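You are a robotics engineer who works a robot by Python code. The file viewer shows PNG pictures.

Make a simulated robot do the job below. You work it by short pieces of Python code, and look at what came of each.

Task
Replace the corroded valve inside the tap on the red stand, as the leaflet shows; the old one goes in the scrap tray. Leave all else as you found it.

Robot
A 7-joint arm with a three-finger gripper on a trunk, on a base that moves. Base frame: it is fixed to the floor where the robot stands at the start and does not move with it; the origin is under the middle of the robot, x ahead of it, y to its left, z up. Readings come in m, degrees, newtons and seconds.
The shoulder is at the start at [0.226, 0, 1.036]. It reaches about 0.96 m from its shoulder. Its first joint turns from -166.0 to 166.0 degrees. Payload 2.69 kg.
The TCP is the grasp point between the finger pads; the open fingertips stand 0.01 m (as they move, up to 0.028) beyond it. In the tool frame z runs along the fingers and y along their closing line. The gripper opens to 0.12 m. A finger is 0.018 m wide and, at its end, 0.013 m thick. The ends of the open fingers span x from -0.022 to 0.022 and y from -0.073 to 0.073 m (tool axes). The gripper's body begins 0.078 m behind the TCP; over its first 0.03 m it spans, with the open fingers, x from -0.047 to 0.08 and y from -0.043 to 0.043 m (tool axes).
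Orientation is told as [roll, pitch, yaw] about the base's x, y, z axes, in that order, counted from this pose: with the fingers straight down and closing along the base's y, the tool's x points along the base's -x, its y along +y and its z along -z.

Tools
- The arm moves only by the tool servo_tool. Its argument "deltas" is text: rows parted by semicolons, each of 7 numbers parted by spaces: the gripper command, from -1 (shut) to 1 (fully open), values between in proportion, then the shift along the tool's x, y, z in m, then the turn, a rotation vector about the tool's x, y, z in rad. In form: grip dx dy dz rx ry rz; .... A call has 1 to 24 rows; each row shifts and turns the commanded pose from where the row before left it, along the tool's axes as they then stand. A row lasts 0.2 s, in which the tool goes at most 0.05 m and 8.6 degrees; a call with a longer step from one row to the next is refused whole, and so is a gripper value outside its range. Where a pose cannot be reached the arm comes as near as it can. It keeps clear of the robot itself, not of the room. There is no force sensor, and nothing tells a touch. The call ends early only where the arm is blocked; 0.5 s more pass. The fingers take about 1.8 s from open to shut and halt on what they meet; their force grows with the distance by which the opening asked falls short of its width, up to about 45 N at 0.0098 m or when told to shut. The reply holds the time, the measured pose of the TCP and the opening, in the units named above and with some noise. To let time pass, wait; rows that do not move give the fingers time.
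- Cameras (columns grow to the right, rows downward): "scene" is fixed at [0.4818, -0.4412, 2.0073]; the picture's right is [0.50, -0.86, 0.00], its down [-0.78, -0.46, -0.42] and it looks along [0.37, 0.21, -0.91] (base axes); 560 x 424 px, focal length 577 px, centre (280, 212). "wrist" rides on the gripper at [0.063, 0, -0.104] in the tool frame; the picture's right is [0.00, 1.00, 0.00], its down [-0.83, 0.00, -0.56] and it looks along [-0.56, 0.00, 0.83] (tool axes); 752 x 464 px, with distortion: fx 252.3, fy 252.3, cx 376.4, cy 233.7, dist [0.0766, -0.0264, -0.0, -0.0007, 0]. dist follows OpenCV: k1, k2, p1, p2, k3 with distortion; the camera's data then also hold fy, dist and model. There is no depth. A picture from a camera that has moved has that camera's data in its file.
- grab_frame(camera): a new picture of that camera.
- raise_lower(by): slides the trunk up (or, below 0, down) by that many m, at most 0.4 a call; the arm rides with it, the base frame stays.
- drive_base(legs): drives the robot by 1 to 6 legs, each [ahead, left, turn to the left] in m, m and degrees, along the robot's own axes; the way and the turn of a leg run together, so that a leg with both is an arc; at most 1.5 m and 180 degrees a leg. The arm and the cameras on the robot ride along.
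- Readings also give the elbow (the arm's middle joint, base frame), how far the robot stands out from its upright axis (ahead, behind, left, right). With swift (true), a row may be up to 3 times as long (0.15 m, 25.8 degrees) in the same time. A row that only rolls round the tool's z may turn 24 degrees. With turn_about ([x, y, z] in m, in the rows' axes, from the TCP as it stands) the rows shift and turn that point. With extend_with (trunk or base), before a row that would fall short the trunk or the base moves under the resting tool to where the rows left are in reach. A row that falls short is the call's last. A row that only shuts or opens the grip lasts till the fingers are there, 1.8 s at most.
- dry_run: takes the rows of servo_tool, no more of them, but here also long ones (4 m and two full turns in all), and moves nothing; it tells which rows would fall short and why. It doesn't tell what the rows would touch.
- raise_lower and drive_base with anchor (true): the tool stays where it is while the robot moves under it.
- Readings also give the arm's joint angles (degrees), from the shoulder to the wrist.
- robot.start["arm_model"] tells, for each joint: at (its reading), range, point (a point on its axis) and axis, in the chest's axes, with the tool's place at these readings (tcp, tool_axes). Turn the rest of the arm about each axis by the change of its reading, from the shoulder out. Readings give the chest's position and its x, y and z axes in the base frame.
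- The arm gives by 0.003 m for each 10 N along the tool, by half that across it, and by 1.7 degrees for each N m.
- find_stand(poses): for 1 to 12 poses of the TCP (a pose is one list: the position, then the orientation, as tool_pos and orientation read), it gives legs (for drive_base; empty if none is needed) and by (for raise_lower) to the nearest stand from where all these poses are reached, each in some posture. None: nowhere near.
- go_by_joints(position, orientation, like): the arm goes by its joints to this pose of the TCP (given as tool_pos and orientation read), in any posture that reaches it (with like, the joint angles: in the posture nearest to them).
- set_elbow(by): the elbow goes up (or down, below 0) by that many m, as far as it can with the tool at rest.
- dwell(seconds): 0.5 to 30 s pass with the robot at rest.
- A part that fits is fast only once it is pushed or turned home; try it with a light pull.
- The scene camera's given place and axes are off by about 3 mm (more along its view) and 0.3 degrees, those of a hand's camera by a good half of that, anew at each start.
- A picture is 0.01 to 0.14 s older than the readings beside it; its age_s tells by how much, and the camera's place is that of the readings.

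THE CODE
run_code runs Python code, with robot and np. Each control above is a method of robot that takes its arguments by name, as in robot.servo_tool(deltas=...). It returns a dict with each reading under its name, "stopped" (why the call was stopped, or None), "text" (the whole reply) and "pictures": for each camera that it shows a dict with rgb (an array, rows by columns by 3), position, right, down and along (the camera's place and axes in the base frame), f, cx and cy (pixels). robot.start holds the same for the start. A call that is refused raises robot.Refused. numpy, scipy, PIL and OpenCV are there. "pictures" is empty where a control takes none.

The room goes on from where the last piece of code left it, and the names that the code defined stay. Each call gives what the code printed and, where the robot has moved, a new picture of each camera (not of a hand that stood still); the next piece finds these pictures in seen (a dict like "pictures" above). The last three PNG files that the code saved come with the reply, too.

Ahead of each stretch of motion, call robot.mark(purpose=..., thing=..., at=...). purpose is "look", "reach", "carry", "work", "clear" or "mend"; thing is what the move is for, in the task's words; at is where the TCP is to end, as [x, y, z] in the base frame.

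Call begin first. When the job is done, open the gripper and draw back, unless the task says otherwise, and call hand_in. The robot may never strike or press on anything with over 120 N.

Request:
begin()

```text
The code runs in /workdir/runs/start0.
time: 0.0
tool_pos: [0.4806, -0.1847, 1.0399]
orientation: [0.0, 0.0, 0.0]
finger_gap: 0.1203
joint angles: [-34.8, 111.3, 58.1, 124.8, 53.8, 101.4, 80.1]
elbow: [0.5137, 0.1622, 1.182]
trunk travel left (down, up): [-0.613, 0.0]
robot x, y, heading: [0.0014, -0.0015, -0.2]
stands out: [0.584, 0.306, 0.306, 0.306]
chest position: [0.1262, -0.0008, 1.0351]
chest axes: [[1.0, 0.0, 0.0], [0.0, 1.0, 0.0], [0.0, 0.0, 1.0]]
at 0 s; pictures: scene, wrist
```

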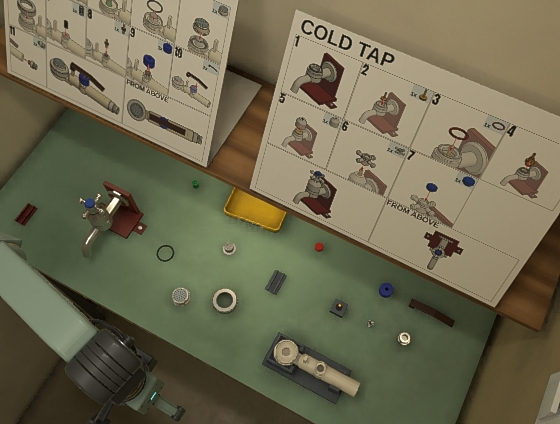

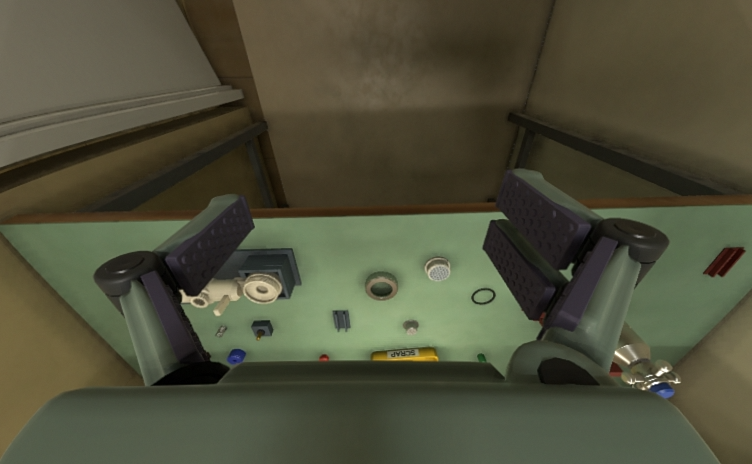

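```python
from PIL import Image
import cv2
print(robot.start.keys())
for k,v in robot.start.items():
    if k!='pictures': print(k, v)
for c,p in robot.start['pictures'].items():
    print(c,{k:v for k,v in p.items() if k!='rgb'})
S=robot.start['pictures']['scene']['rgb']
def crop(img,box,s,name):
    x0,y0,x1,y1=box
    im=Image.fromarray(img[y0:y1,x0:x1]).resize((int((x1-x0)*s),int((y1-y0)*s)),Image.LANCZOS)
    im.save(name)
crop(S,(240,0,560,310),4,'a.png')
crop(S,(0,150,280,330),5,'b.png')
crop(S,(240,210,500,410),5,'c.png')
```

```text
dict_keys(['stopped', 'text', 'time', 'tool_pos', 'orientation', 'finger_gap', 'joint angles', 'elbow', 'trunk travel left (down, up)', 'robot x, y, heading', 'stands out', 'chest position', 'chest axes', 'pictures', 'arm_model'])
stopped None
text time: 0.0
tool_pos: [0.4806, -0.1847, 1.0399]
orientation: [0.0, 0.0, 0.0]
finger_gap: 0.1203
joint angles: [-34.8, 111.3, 58.1, 124.8, 53.8, 101.4, 80.1]
elbow: [0.5137, 0.1622, 1.182]
trunk travel left (down, up): [-0.613, 0.0]
robot x, y, heading: [0.0014, -0.0015, -0.2]
stands out: [0.584, 0.306, 0.306, 0.306]
chest position: [0.1262, -0.0008, 1.0351]
chest axes: [[1.0, 0.0, 0.0], [0.0, 1.0, 0.0], [0.0, 0.0, 1.0]]
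time 0.0
tool_pos [0.4806, -0.1847, 1.0399]
orientation [0.0, 0.0, 0.0]
finger_gap 0.1203
joint angles [-34.8, 111.3, 58.1, 124.8, 53.8, 101.4, 80.1]
elbow [0.5137, 0.1622, 1.182]
trunk travel left (down, up) [-0.613, 0.0]
robot x, y, heading [0.0014, -0.0015, -0.2]
stands out [0.584, 0.306, 0.306, 0.306]
chest position [0.1262, -0.0008, 1.0351]
chest axes [[1.0, 0.0, 0.0], [0.0, 1.0, 0.0], [0.0, 0.0, 1.0]]
arm_model {'at': [-34.77, 111.28, 58.13, 124.76, 53.82, 101.38, 80.14], 'range': [[-164.0, 164.0], [-66.0, 124.0], [-147.0, 147.0], [2.0, 147.0], [-164.0, 164.0], [-115.0, 115.0], [-172.0, 172.0]], 'point': [[0.1, 0.0, 0.1], [0.1, 0.0, 0.0], [0.1827, 0.0574, 0.0392], [0.3871, 0.1628, 0.148], [0.3965, 0.0507, 0.1912], [0.3554, -0.1857, 0.2395], [0.3554, -0.1857, 0.1695]], 'axis': [[0.0, 0.0, -1.0], [0.5703, -0.8215, 0.0], [0.7655, 0.5314, 0.3629], [0.5543, -0.258, -0.7913], [-0.1679, -0.9659, 0.1974], [0.9852, -0.1712, 0.0], [0.0, 0.0, -1.0]], 'slides': [False, False, False, False, False, False, False], 'tcp': [0.3554, -0.1857, 0.0041], 'tool_axes': [[-1.0, -0.0001, 0.0], [-0.0001, 1.0, 0.0], [0.0, 0.0, -1.0]]}
scene {'position': array([ 0.4818, -0.4412,  2.0073]), 'right': array([ 0.5029, -0.8644,  0.    ]), 'down': array([-0.7827, -0.4553, -0.4244]), 'along': array([ 0.3668,  0.2134, -0.9055]), 'f': 577.4, 'cx': 280.0, 'cy': 212.0, 'age_s': 0.018}
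wrist {'position': array([ 0.418 , -0.1867,  1.1463]), 'right': array([-4.3e-03,  1.0e+00,  4.0e-04]), 'down': array([0.831 , 0.0033, 0.5563]), 'along': array([ 0.5563,  0.0028, -0.831 ]), 'f': 252.3, 'cx': 376.4, 'cy': 233.7, 'fy': 252.3, 'dist': array([ 0.0766, -0.0264, -0.    , -0.0007,  0.    ]), 'model': 'radial', 'age_s': 0.028}
at 0 s; pictures: a.png, b.png, c.png
```

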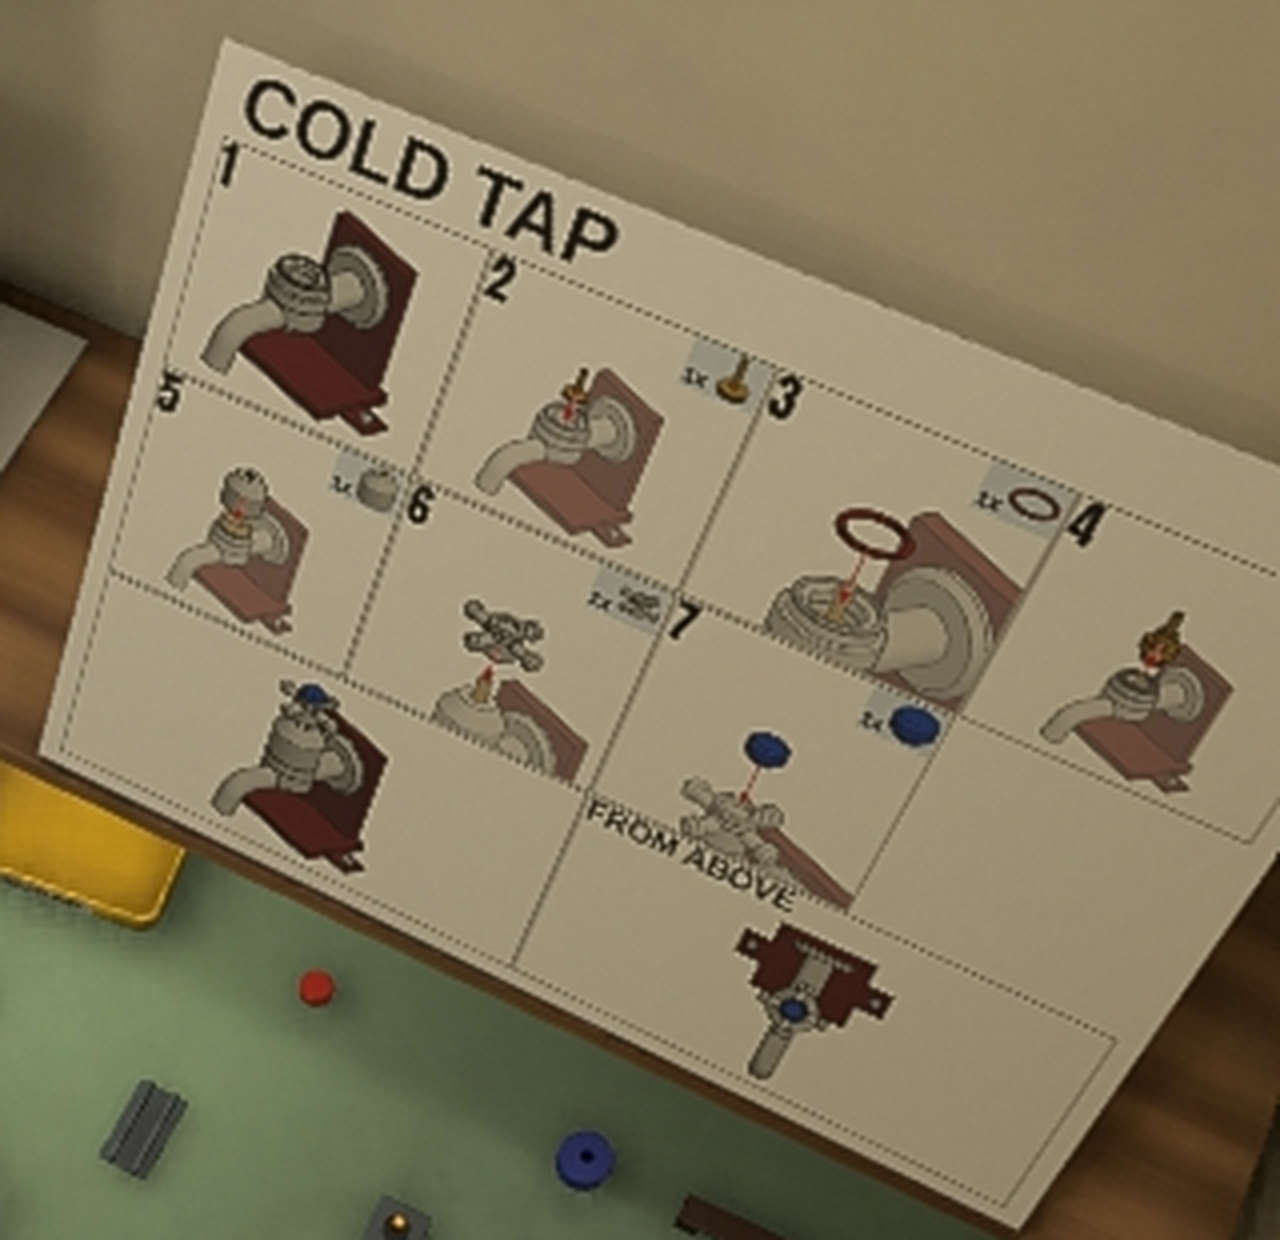

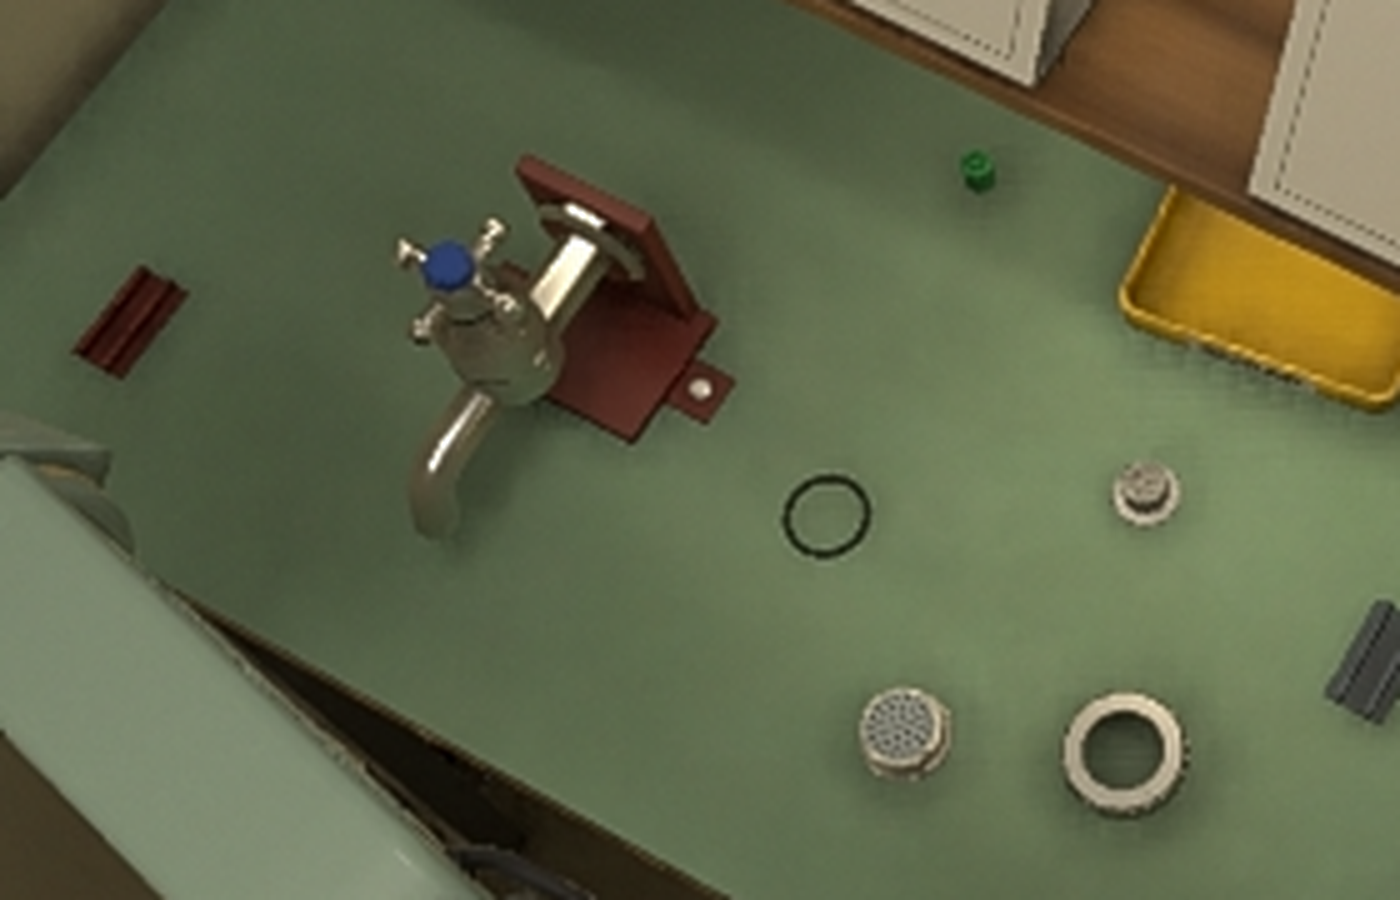

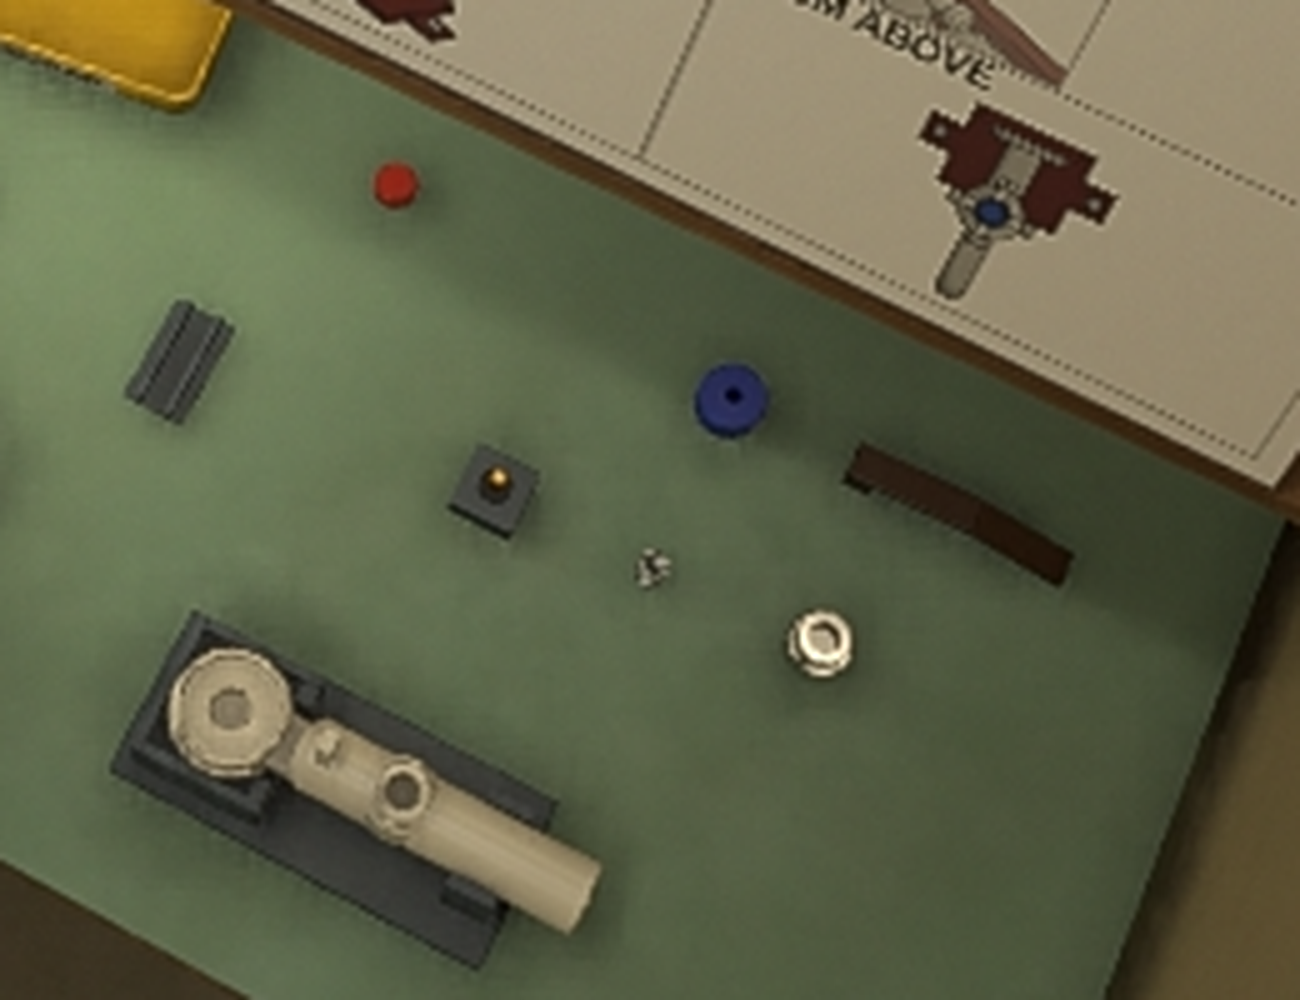

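```python
def avg(cam,n=12):
    fr=[robot.grab_frame(camera=cam) for i in range(n)]
    p=dict(fr[-1]['pictures'][cam])
    p['rgb']=np.clip(np.mean([f['pictures'][cam]['rgb'].astype(float) for f in fr],0)+0.5,0,255).astype(np.uint8)
    return p
r=robot.grab_frame(camera='scene'); print(r['text'])
SC0=avg('scene',16); W0=avg('wrist',16)
def crop(img,box,s,name,gain=1.0,gamma=1.0):
    x0,y0,x1,y1=box
    a=img[y0:y1,x0:x1].astype(float)
    a=np.clip(255*(np.clip(a*gain/255,0,1))**gamma,0,255).astype(np.uint8)
    im=Image.fromarray(a).resize((int((x1-x0)*s),int((y1-y0)*s)),Image.BICUBIC)
    im.save(name)
crop(SC0['rgb'],(270,30,440,190),8,'a.png',1.3)
crop(SC0['rgb'],(400,90,560,280),7,'b.png',1.3)
crop(SC0['rgb'],(0,0,260,180),5,'c.png',1.3)
```

```text
taken
at 0 s; pictures: a.png, b.png, c.png
```

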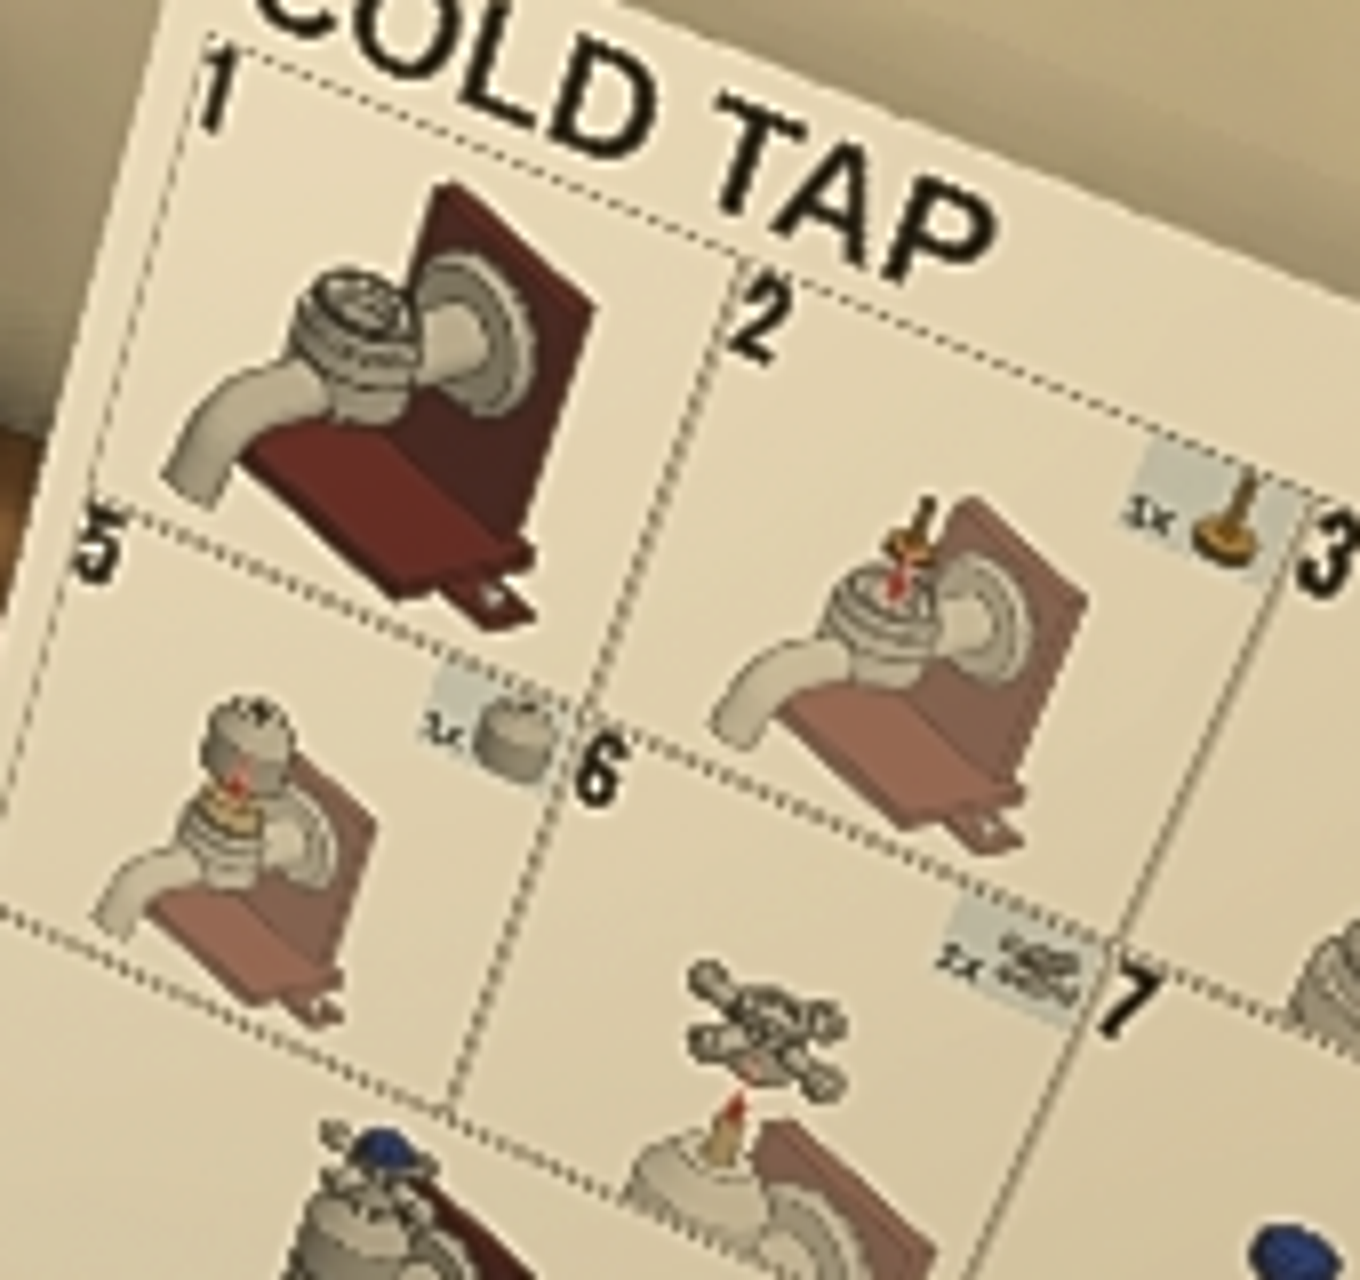

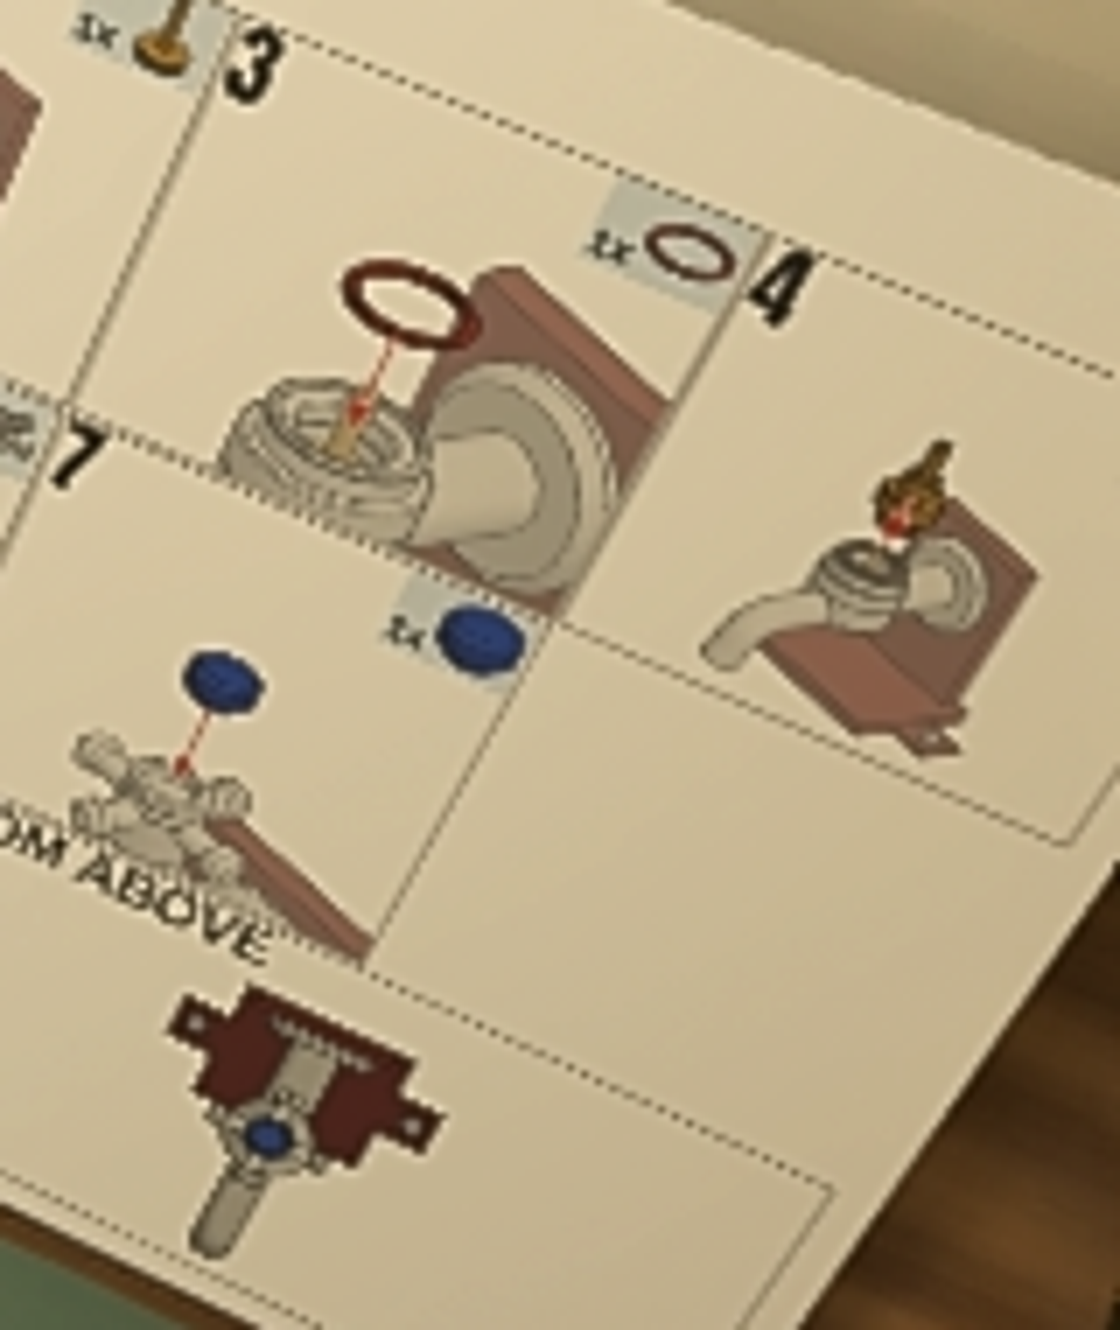

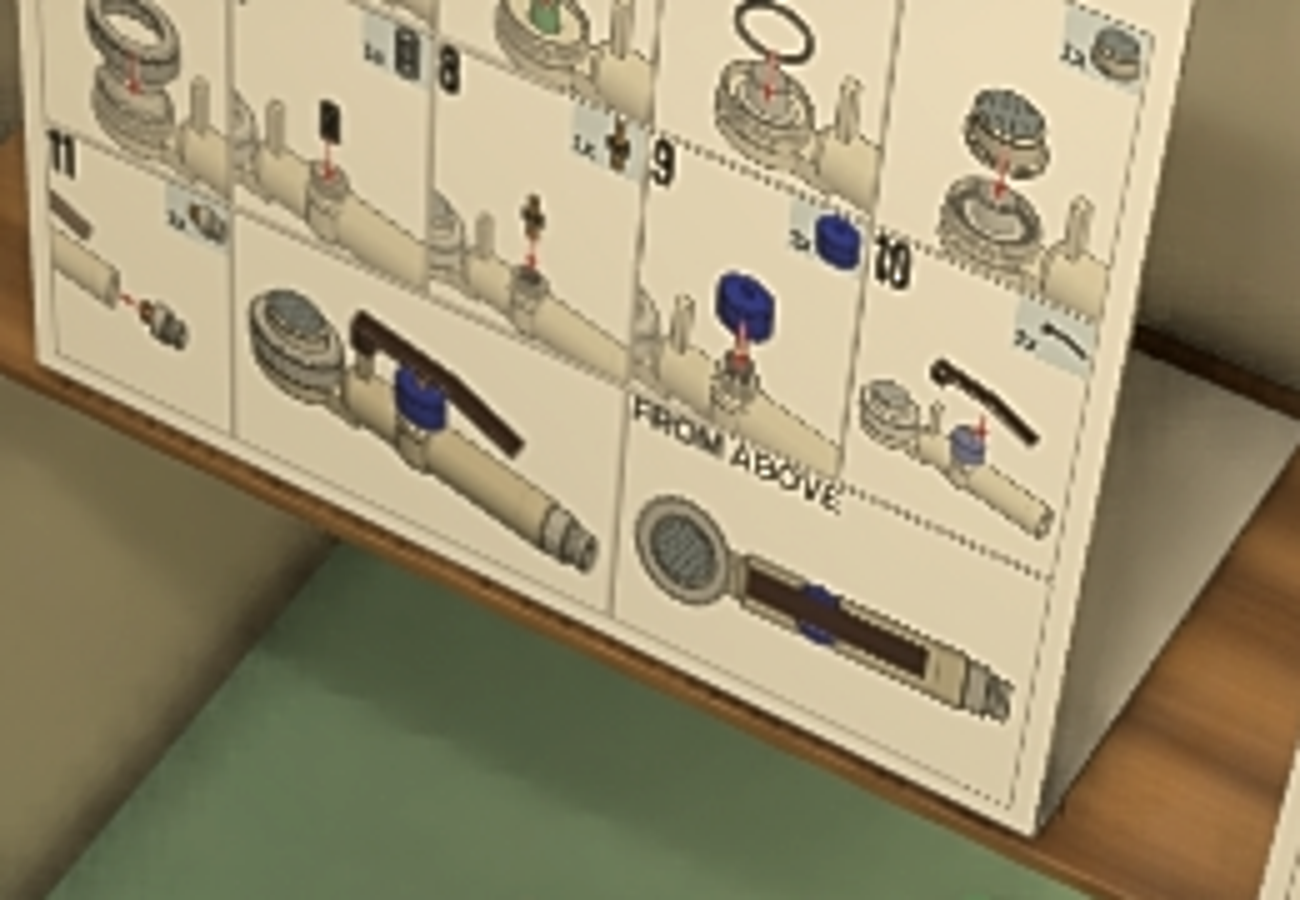

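```python
crop(W0['rgb'],(160,230,460,380),5,'a.png',1.2)
crop(W0['rgb'],(452,220,752,420),5,'b.png',1.2)
crop(SC0['rgb'],(250,230,420,360),8,'c.png',1.5)
```

```text
at 0 s; pictures: a.png, b.png, c.png
```

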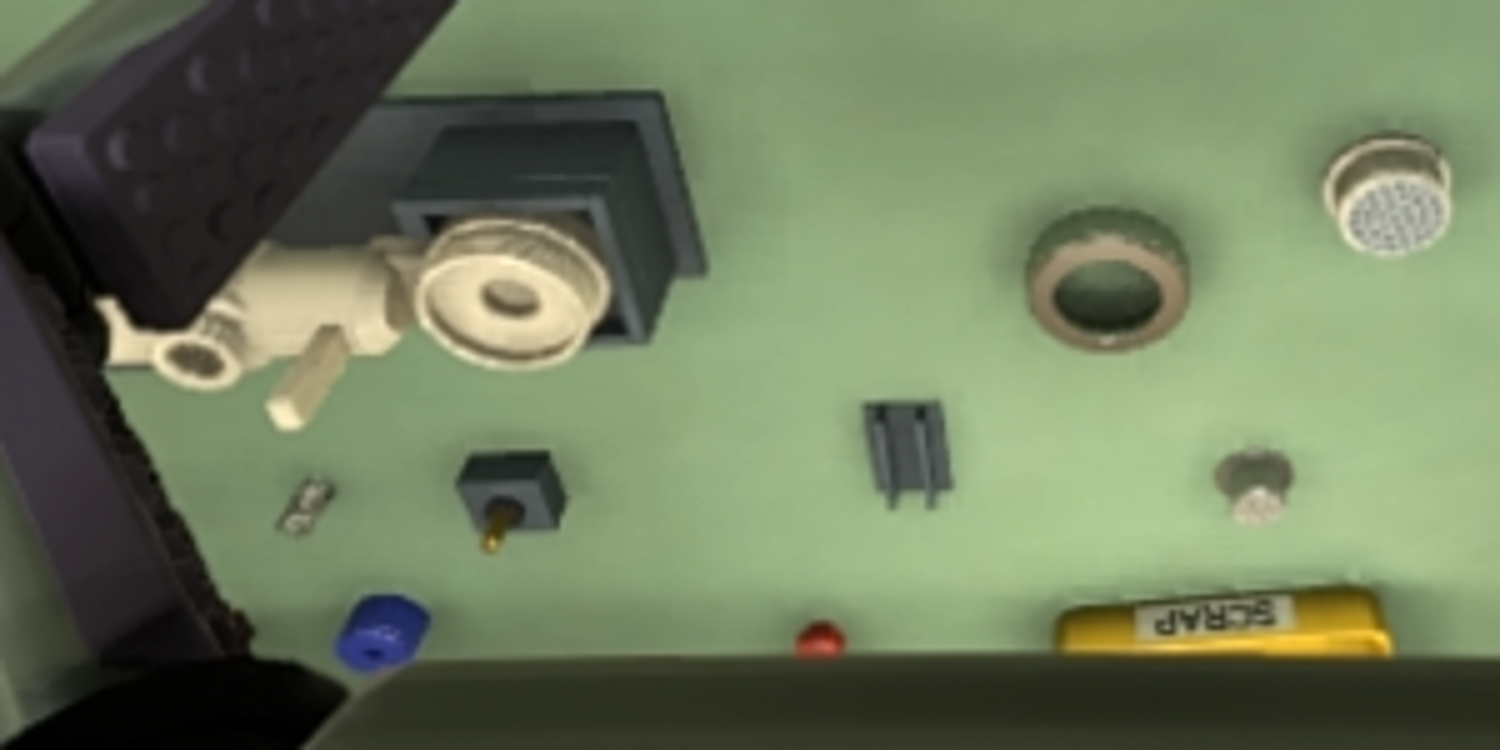

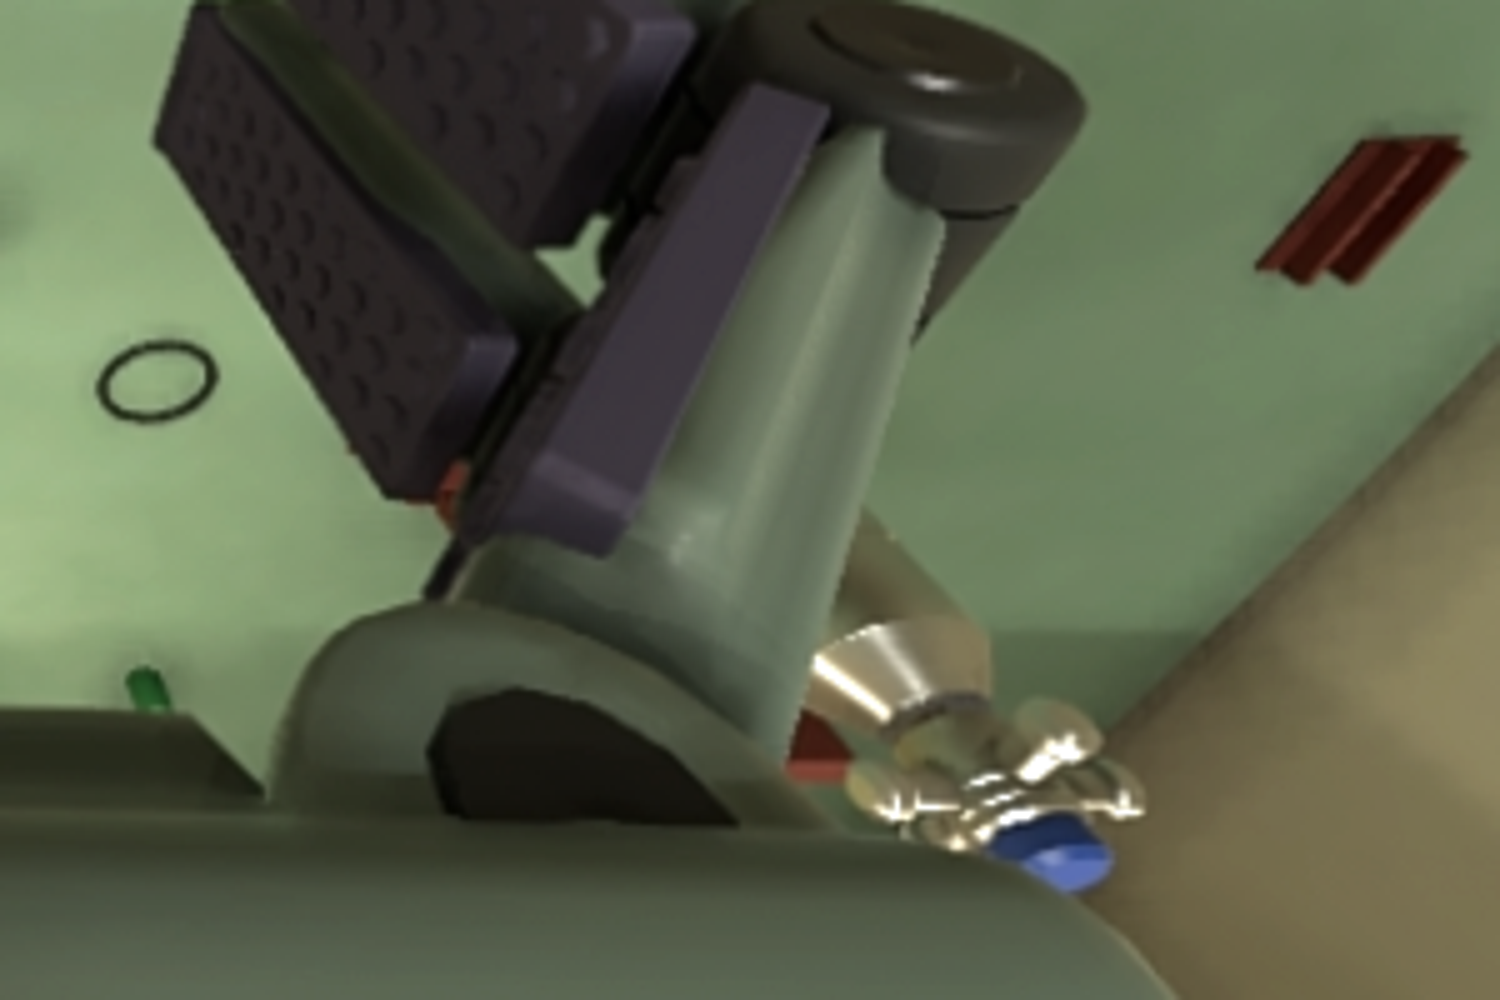

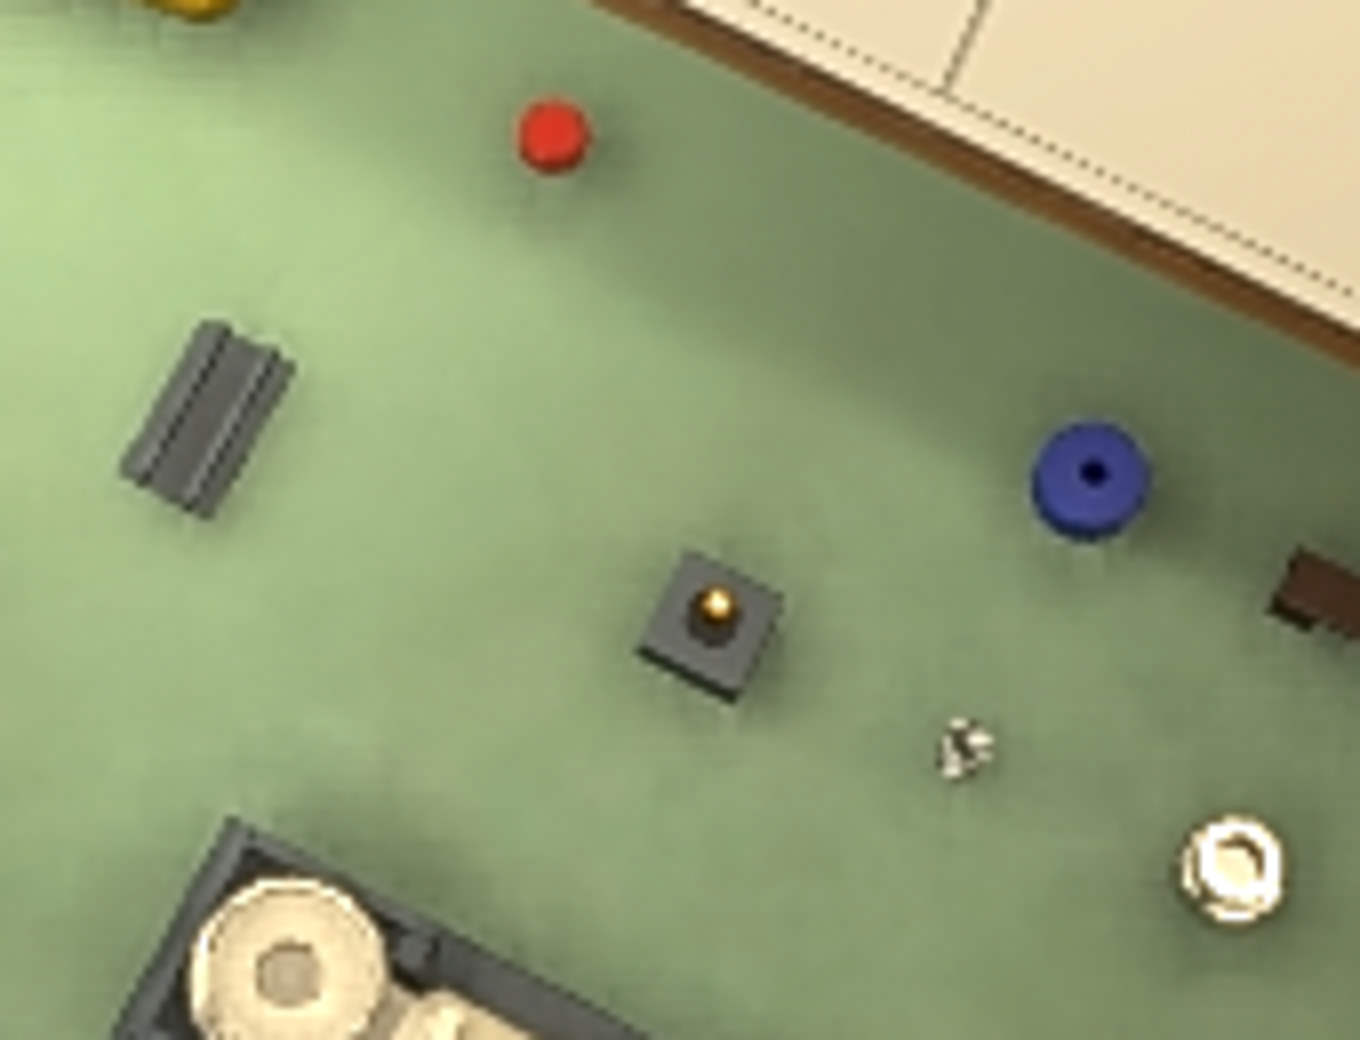

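```python
from scipy.spatial.transform import Rotation as Rot
def ray(p,u,v):
    fx=p['f']; fy=p.get('fy',fx)
    if 'dist' in p and p['dist'] is not None:
        K=np.array([[fx,0,p['cx']],[0,fy,p['cy']],[0,0,1.]])
        xy=cv2.undistortPointsIter(np.array([[[u,v]]],float),K,np.array(p['dist'],float),None,None,(cv2.TERM_CRITERIA_COUNT|cv2.TERM_CRITERIA_EPS,100,1e-9))[0,0]
    else: xy=np.array([(u-p['cx'])/fx,(v-p['cy'])/fy])
    d=xy[0]*np.array(p['right'])+xy[1]*np.array(p['down'])+np.array(p['along'])
    return np.array(p['position'],float),d/np.linalg.norm(d)
def proj(p,X):
    d=np.array(X,float)-np.array(p['position'])
    c=np.stack([d@np.array(p['right']),d@np.array(p['down']),d@np.array(p['along'])],-1)
    x=c[...,0]/c[...,2]; y=c[...,1]/c[...,2]
    if 'dist' in p and p['dist'] is not None:
        k1,k2,p1,p2,k3=p['dist']; r2=x*x+y*y; f=1+k1*r2+k2*r2*r2+k3*r2**3
        x,y=x*f+2*p1*x*y+p2*(r2+2*x*x), y*f+p1*(r2+2*y*y)+2*p2*x*y
    return np.stack([p['cx']+p['f']*x,p['cy']+p.get('fy',p['f'])*y],-1)
def onz(p,u,v,z):
    o,d=ray(p,u,v); return o+d*(z-o[2])/d[2]
def tri(*obs):
    A=np.zeros((3,3));b=np.zeros(3);R=[]
    for p,u,v in obs:
        o,d=ray(p,u,v); M=np.eye(3)-np.outer(d,d); A+=M;b+=M@o;R.append((M,o))
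    X=np.linalg.solve(A,b)
    return X,[round(float(np.linalg.norm(M@(X-o)))*1000,1) for M,o in R]
np.set_printoptions(precision=4,suppress=True,linewidth=150)
print('oring',tri((SC0,165.5,253.2),(W0,483.4,296.2)))
print('cap',tri((SC0,89.8,202.6),(W0,664.5,393.3)))
print('redrack',tri((SC0,26,214.5),(W0,724.5,262.2)))
print('greyrack',tri((SC0,276,282.3),(W0,341.6,320.5)))
print('pin',tri((SC0,339.6,305.2),(W0,258.3,338.8)))
print('rose',tri((SC0,180.3,295.5),(W0,438.8,273.2)))
print('redbtn',tri((SC0,319.2,246.8),(W0,324.3,358.2)))
```

```text
oring (array([ 0.7437, -0.005 ,  0.8473]), [0.5, 0.5])
cap (array([0.72  , 0.1246, 1.0036]), [1.3, 1.3])
redrack (array([0.6616, 0.3118, 0.8538]), [1.2, 1.2])
greyrack (array([ 0.8043, -0.2455,  0.8524]), [2.2, 2.2])
pin (array([ 0.8188, -0.3852,  0.8775]), [3.4, 3.4])
rose (array([ 0.6793, -0.0907,  0.8625]), [0.9, 0.9])
redbtn (array([ 0.9183, -0.2867,  0.8548]), [3.3, 3.3])
at 0 s; pictures: none, as the robot has not moved
```

```python
def ortho(p,z,xr,yr,res,name=None,gain=1.3,grid=0.05):
    xs=np.arange(xr[1],xr[0],-res); ys=np.arange(yr[1],yr[0],-res)
    X,Y=np.meshgrid(xs,ys,indexing='ij')
    uv=proj(p,np.stack([X,Y,np.full_like(X,z)],-1)).astype(np.float32)
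    im=cv2.remap(p['rgb'],uv[...,0],uv[...,1],cv2.INTER_CUBIC)
    im=np.ascontiguousarray(np.clip(im*gain,0,255).astype(np.uint8))
    if grid:
        for x in np.arange(np.ceil(xr[0]/grid)*grid,xr[1],grid):
            r=int(round((xr[1]-x)/res)); cv2.line(im,(0,r),(12,r),(255,255,0),1); cv2.putText(im,'%.3f'%x,(14,r+4),0,0.4,(255,255,0),1)
        for y in np.arange(np.ceil(yr[0]/grid)*grid,yr[1],grid):
            c=int(round((yr[1]-y)/res)); cv2.line(im,(c,0),(c,12),(255,255,0),1); cv2.putText(im,'%.3f'%y,(c-18,24),0,0.4,(255,255,0),1)
    if name: Image.fromarray(im).save(name)
    return im
ortho(SC0,0.845,(0.5,1.15),(-0.75,0.55),0.0009,'a.png',grid=0.1)
ortho(W0,0.845,(0.5,1.15),(-0.75,0.55),0.0009,'b.png',grid=0.1)
crop(SC0['rgb'],(60,165,170,275),12,'c.png',1.6)
```

```text
at 0 s; pictures: a.png, b.png, c.png
```

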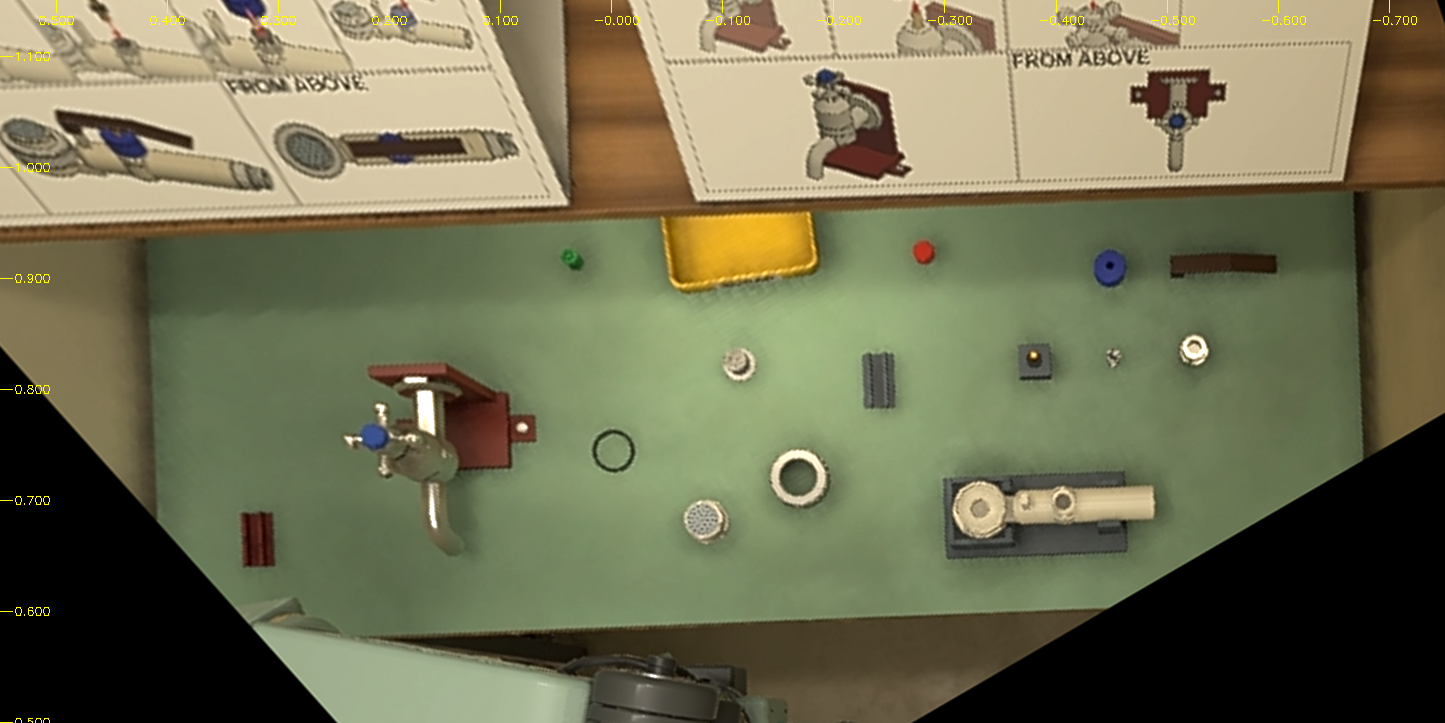

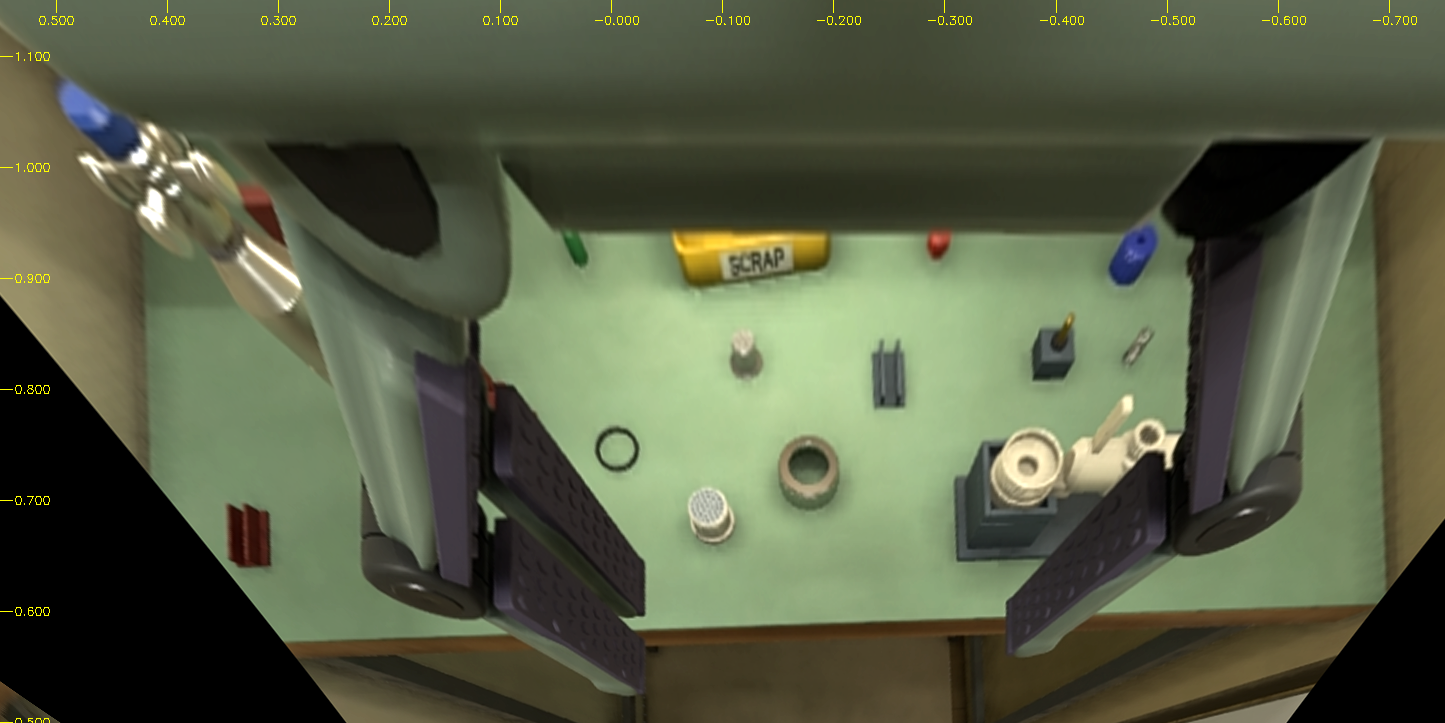

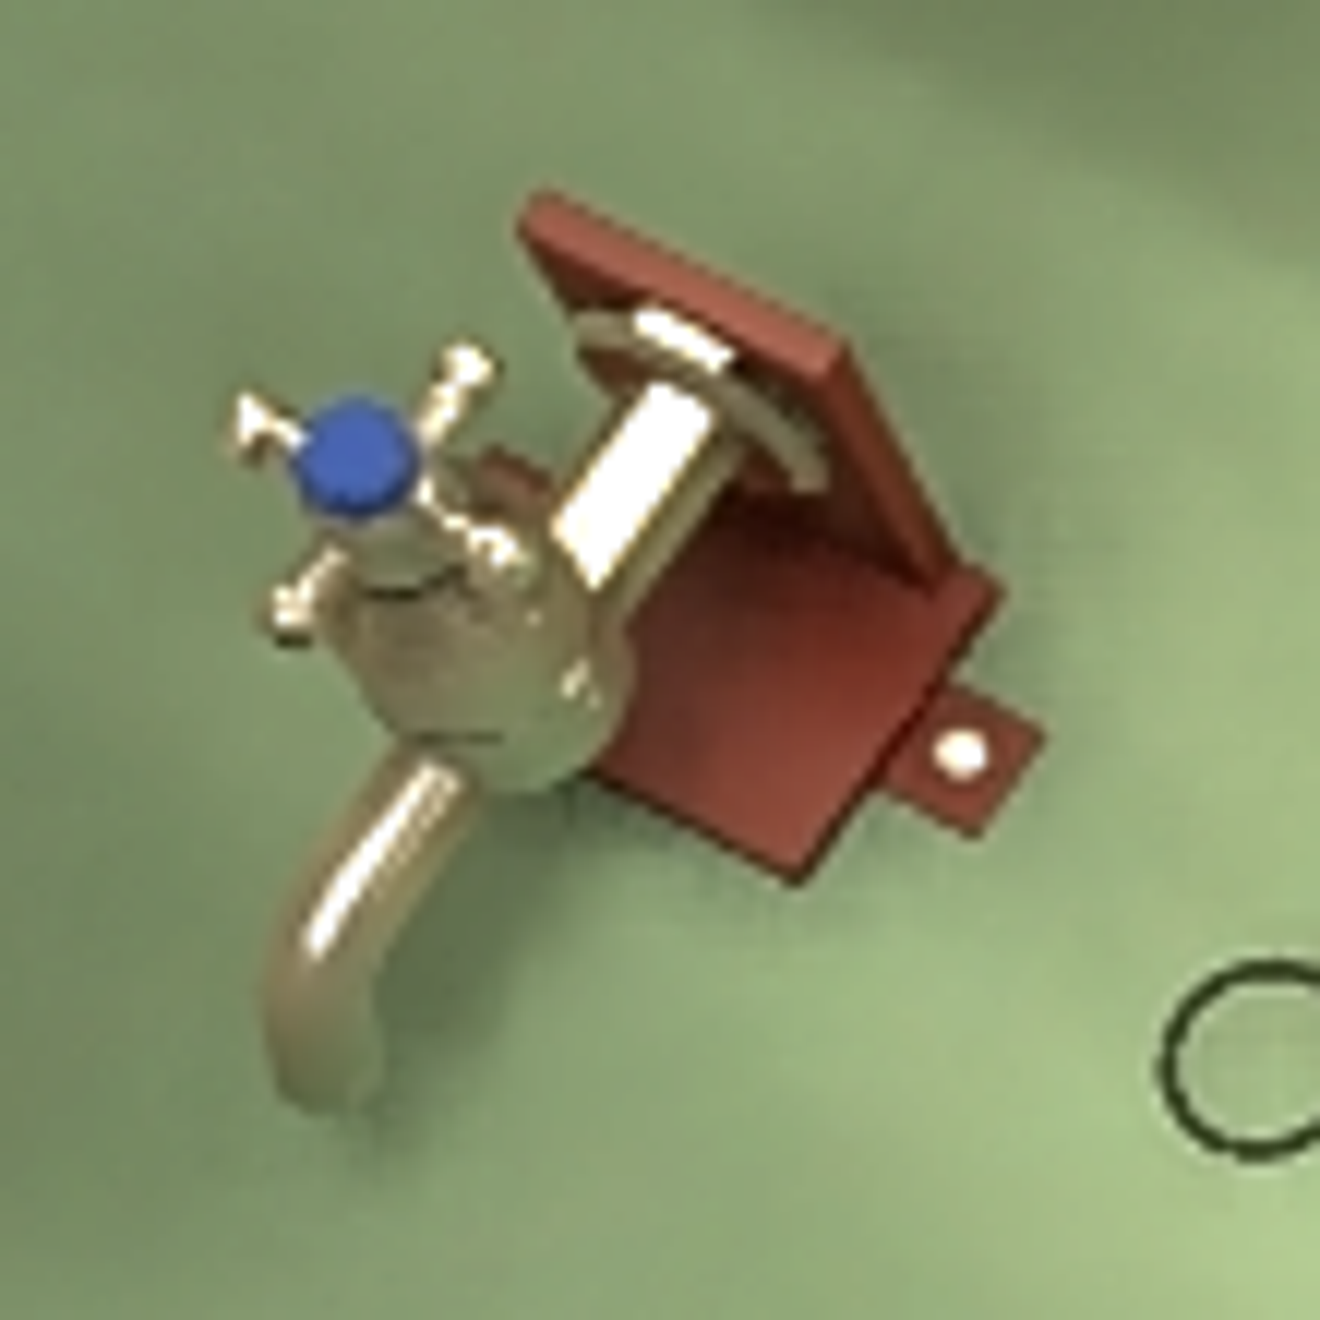

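```python
for uv in [(553,2),(540,60),(528,110),(234,2),(252,80),(270,150),(287,200)]:
    print(uv,onz(W0,*uv,0.0))
for uv in [(540,330),(497,311),(0,67),(205,172)]:
    print(uv,[onz(SC0,*uv,z) for z in (0.845,1.05,1.15)])
crop(W0['rgb'],(0,0,752,464),2,'a.png',1.5,0.7)
crop(SC0['rgb'],(0,0,560,424),2.5,'b.png',1.3,0.7)
R0=np.diag([-1.,1,-1])
def RPY(r,p,y): return Rot.from_euler('xyz',[r,p,y],degrees=True).as_matrix()@R0
def toRPY(R): return Rot.from_matrix(R@R0.T).as_euler('xyz',degrees=True)
CMD={'p':np.array(robot.start['tool_pos']),'R':RPY(0,0,0),'g':1.0}
def rows_from(poses,p=None,R=None):
    p=CMD['p'] if p is None else p; R=CMD['R'] if R is None else R
    out=[]
    for (q,Q,g) in poses:
        d=R.T@(q-p); rv=Rot.from_matrix(R.T@Q).as_rotvec()
        out.append('%.4f %.6f %.6f %.6f %.6f %.6f %.6f'%(g,*d,*rv)); p,R=q,Q
    return '; '.join(out)
def seg(p0,R0_,g0,p1,R1,g1,step=0.04,ang=7.5,n=None):
    p1=np.array(p1,float)
    rv=Rot.from_matrix(R0_.T@R1).as_rotvec()
    if n is None: n=max(1,int(np.ceil(np.linalg.norm(p1-p0)/step-1e-9)),int(np.ceil(np.degrees(np.linalg.norm(rv))/ang-1e-9)))
    return [(p0+(p1-p0)*k/n,R0_@Rot.from_rotvec(rv*k/n).as_matrix(),g0+(g1-g0)*k/n) for k in range(1,n+1)]
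P=seg(CMD['p'],CMD['R'],1,[0.60,0.02,1.07],RPY(0,-32,0),1)
P2=seg(*P[-1],[0.72,0.125,1.05],RPY(0,0,0),1)
print(robot.dry_run(deltas=rows_from(P+P2))['text'])
```

```text
(553, 2) [0.2688 0.393  0.    ]
(540, 60) [0.4235 0.4088 0.    ]
(528, 110) [0.5853 0.4236 0.    ]
(234, 2) [ 0.2728 -0.6532  0.    ]
(252, 80) [ 0.4869 -0.6565  0.    ]
(270, 150) [ 0.7439 -0.6529  0.    ]
(287, 200) [ 0.9856 -0.6278  0.    ]
(540, 330) [array([ 0.9894, -0.7562,  0.845 ]), array([ 0.8998, -0.7006,  1.05  ]), array([ 0.8562, -0.6735,  1.15  ])]
(497, 311) [array([ 0.9827, -0.6664,  0.845 ]), array([ 0.8944, -0.6267,  1.05  ]), array([ 0.8513, -0.6073,  1.15  ])]
(0, 67) [array([0.9466, 0.6454, 0.845 ]), array([0.8646, 0.4538, 1.05  ]), array([0.8246, 0.3603, 1.15  ])]
(205, 172) [array([0.9537, 0.0327, 0.845 ]), array([ 0.8705, -0.0509,  1.05  ]), array([ 0.8299, -0.0916,  1.15  ])]
every row is in reach
at 0 s; pictures: scene, wrist, a.png, b.png
```

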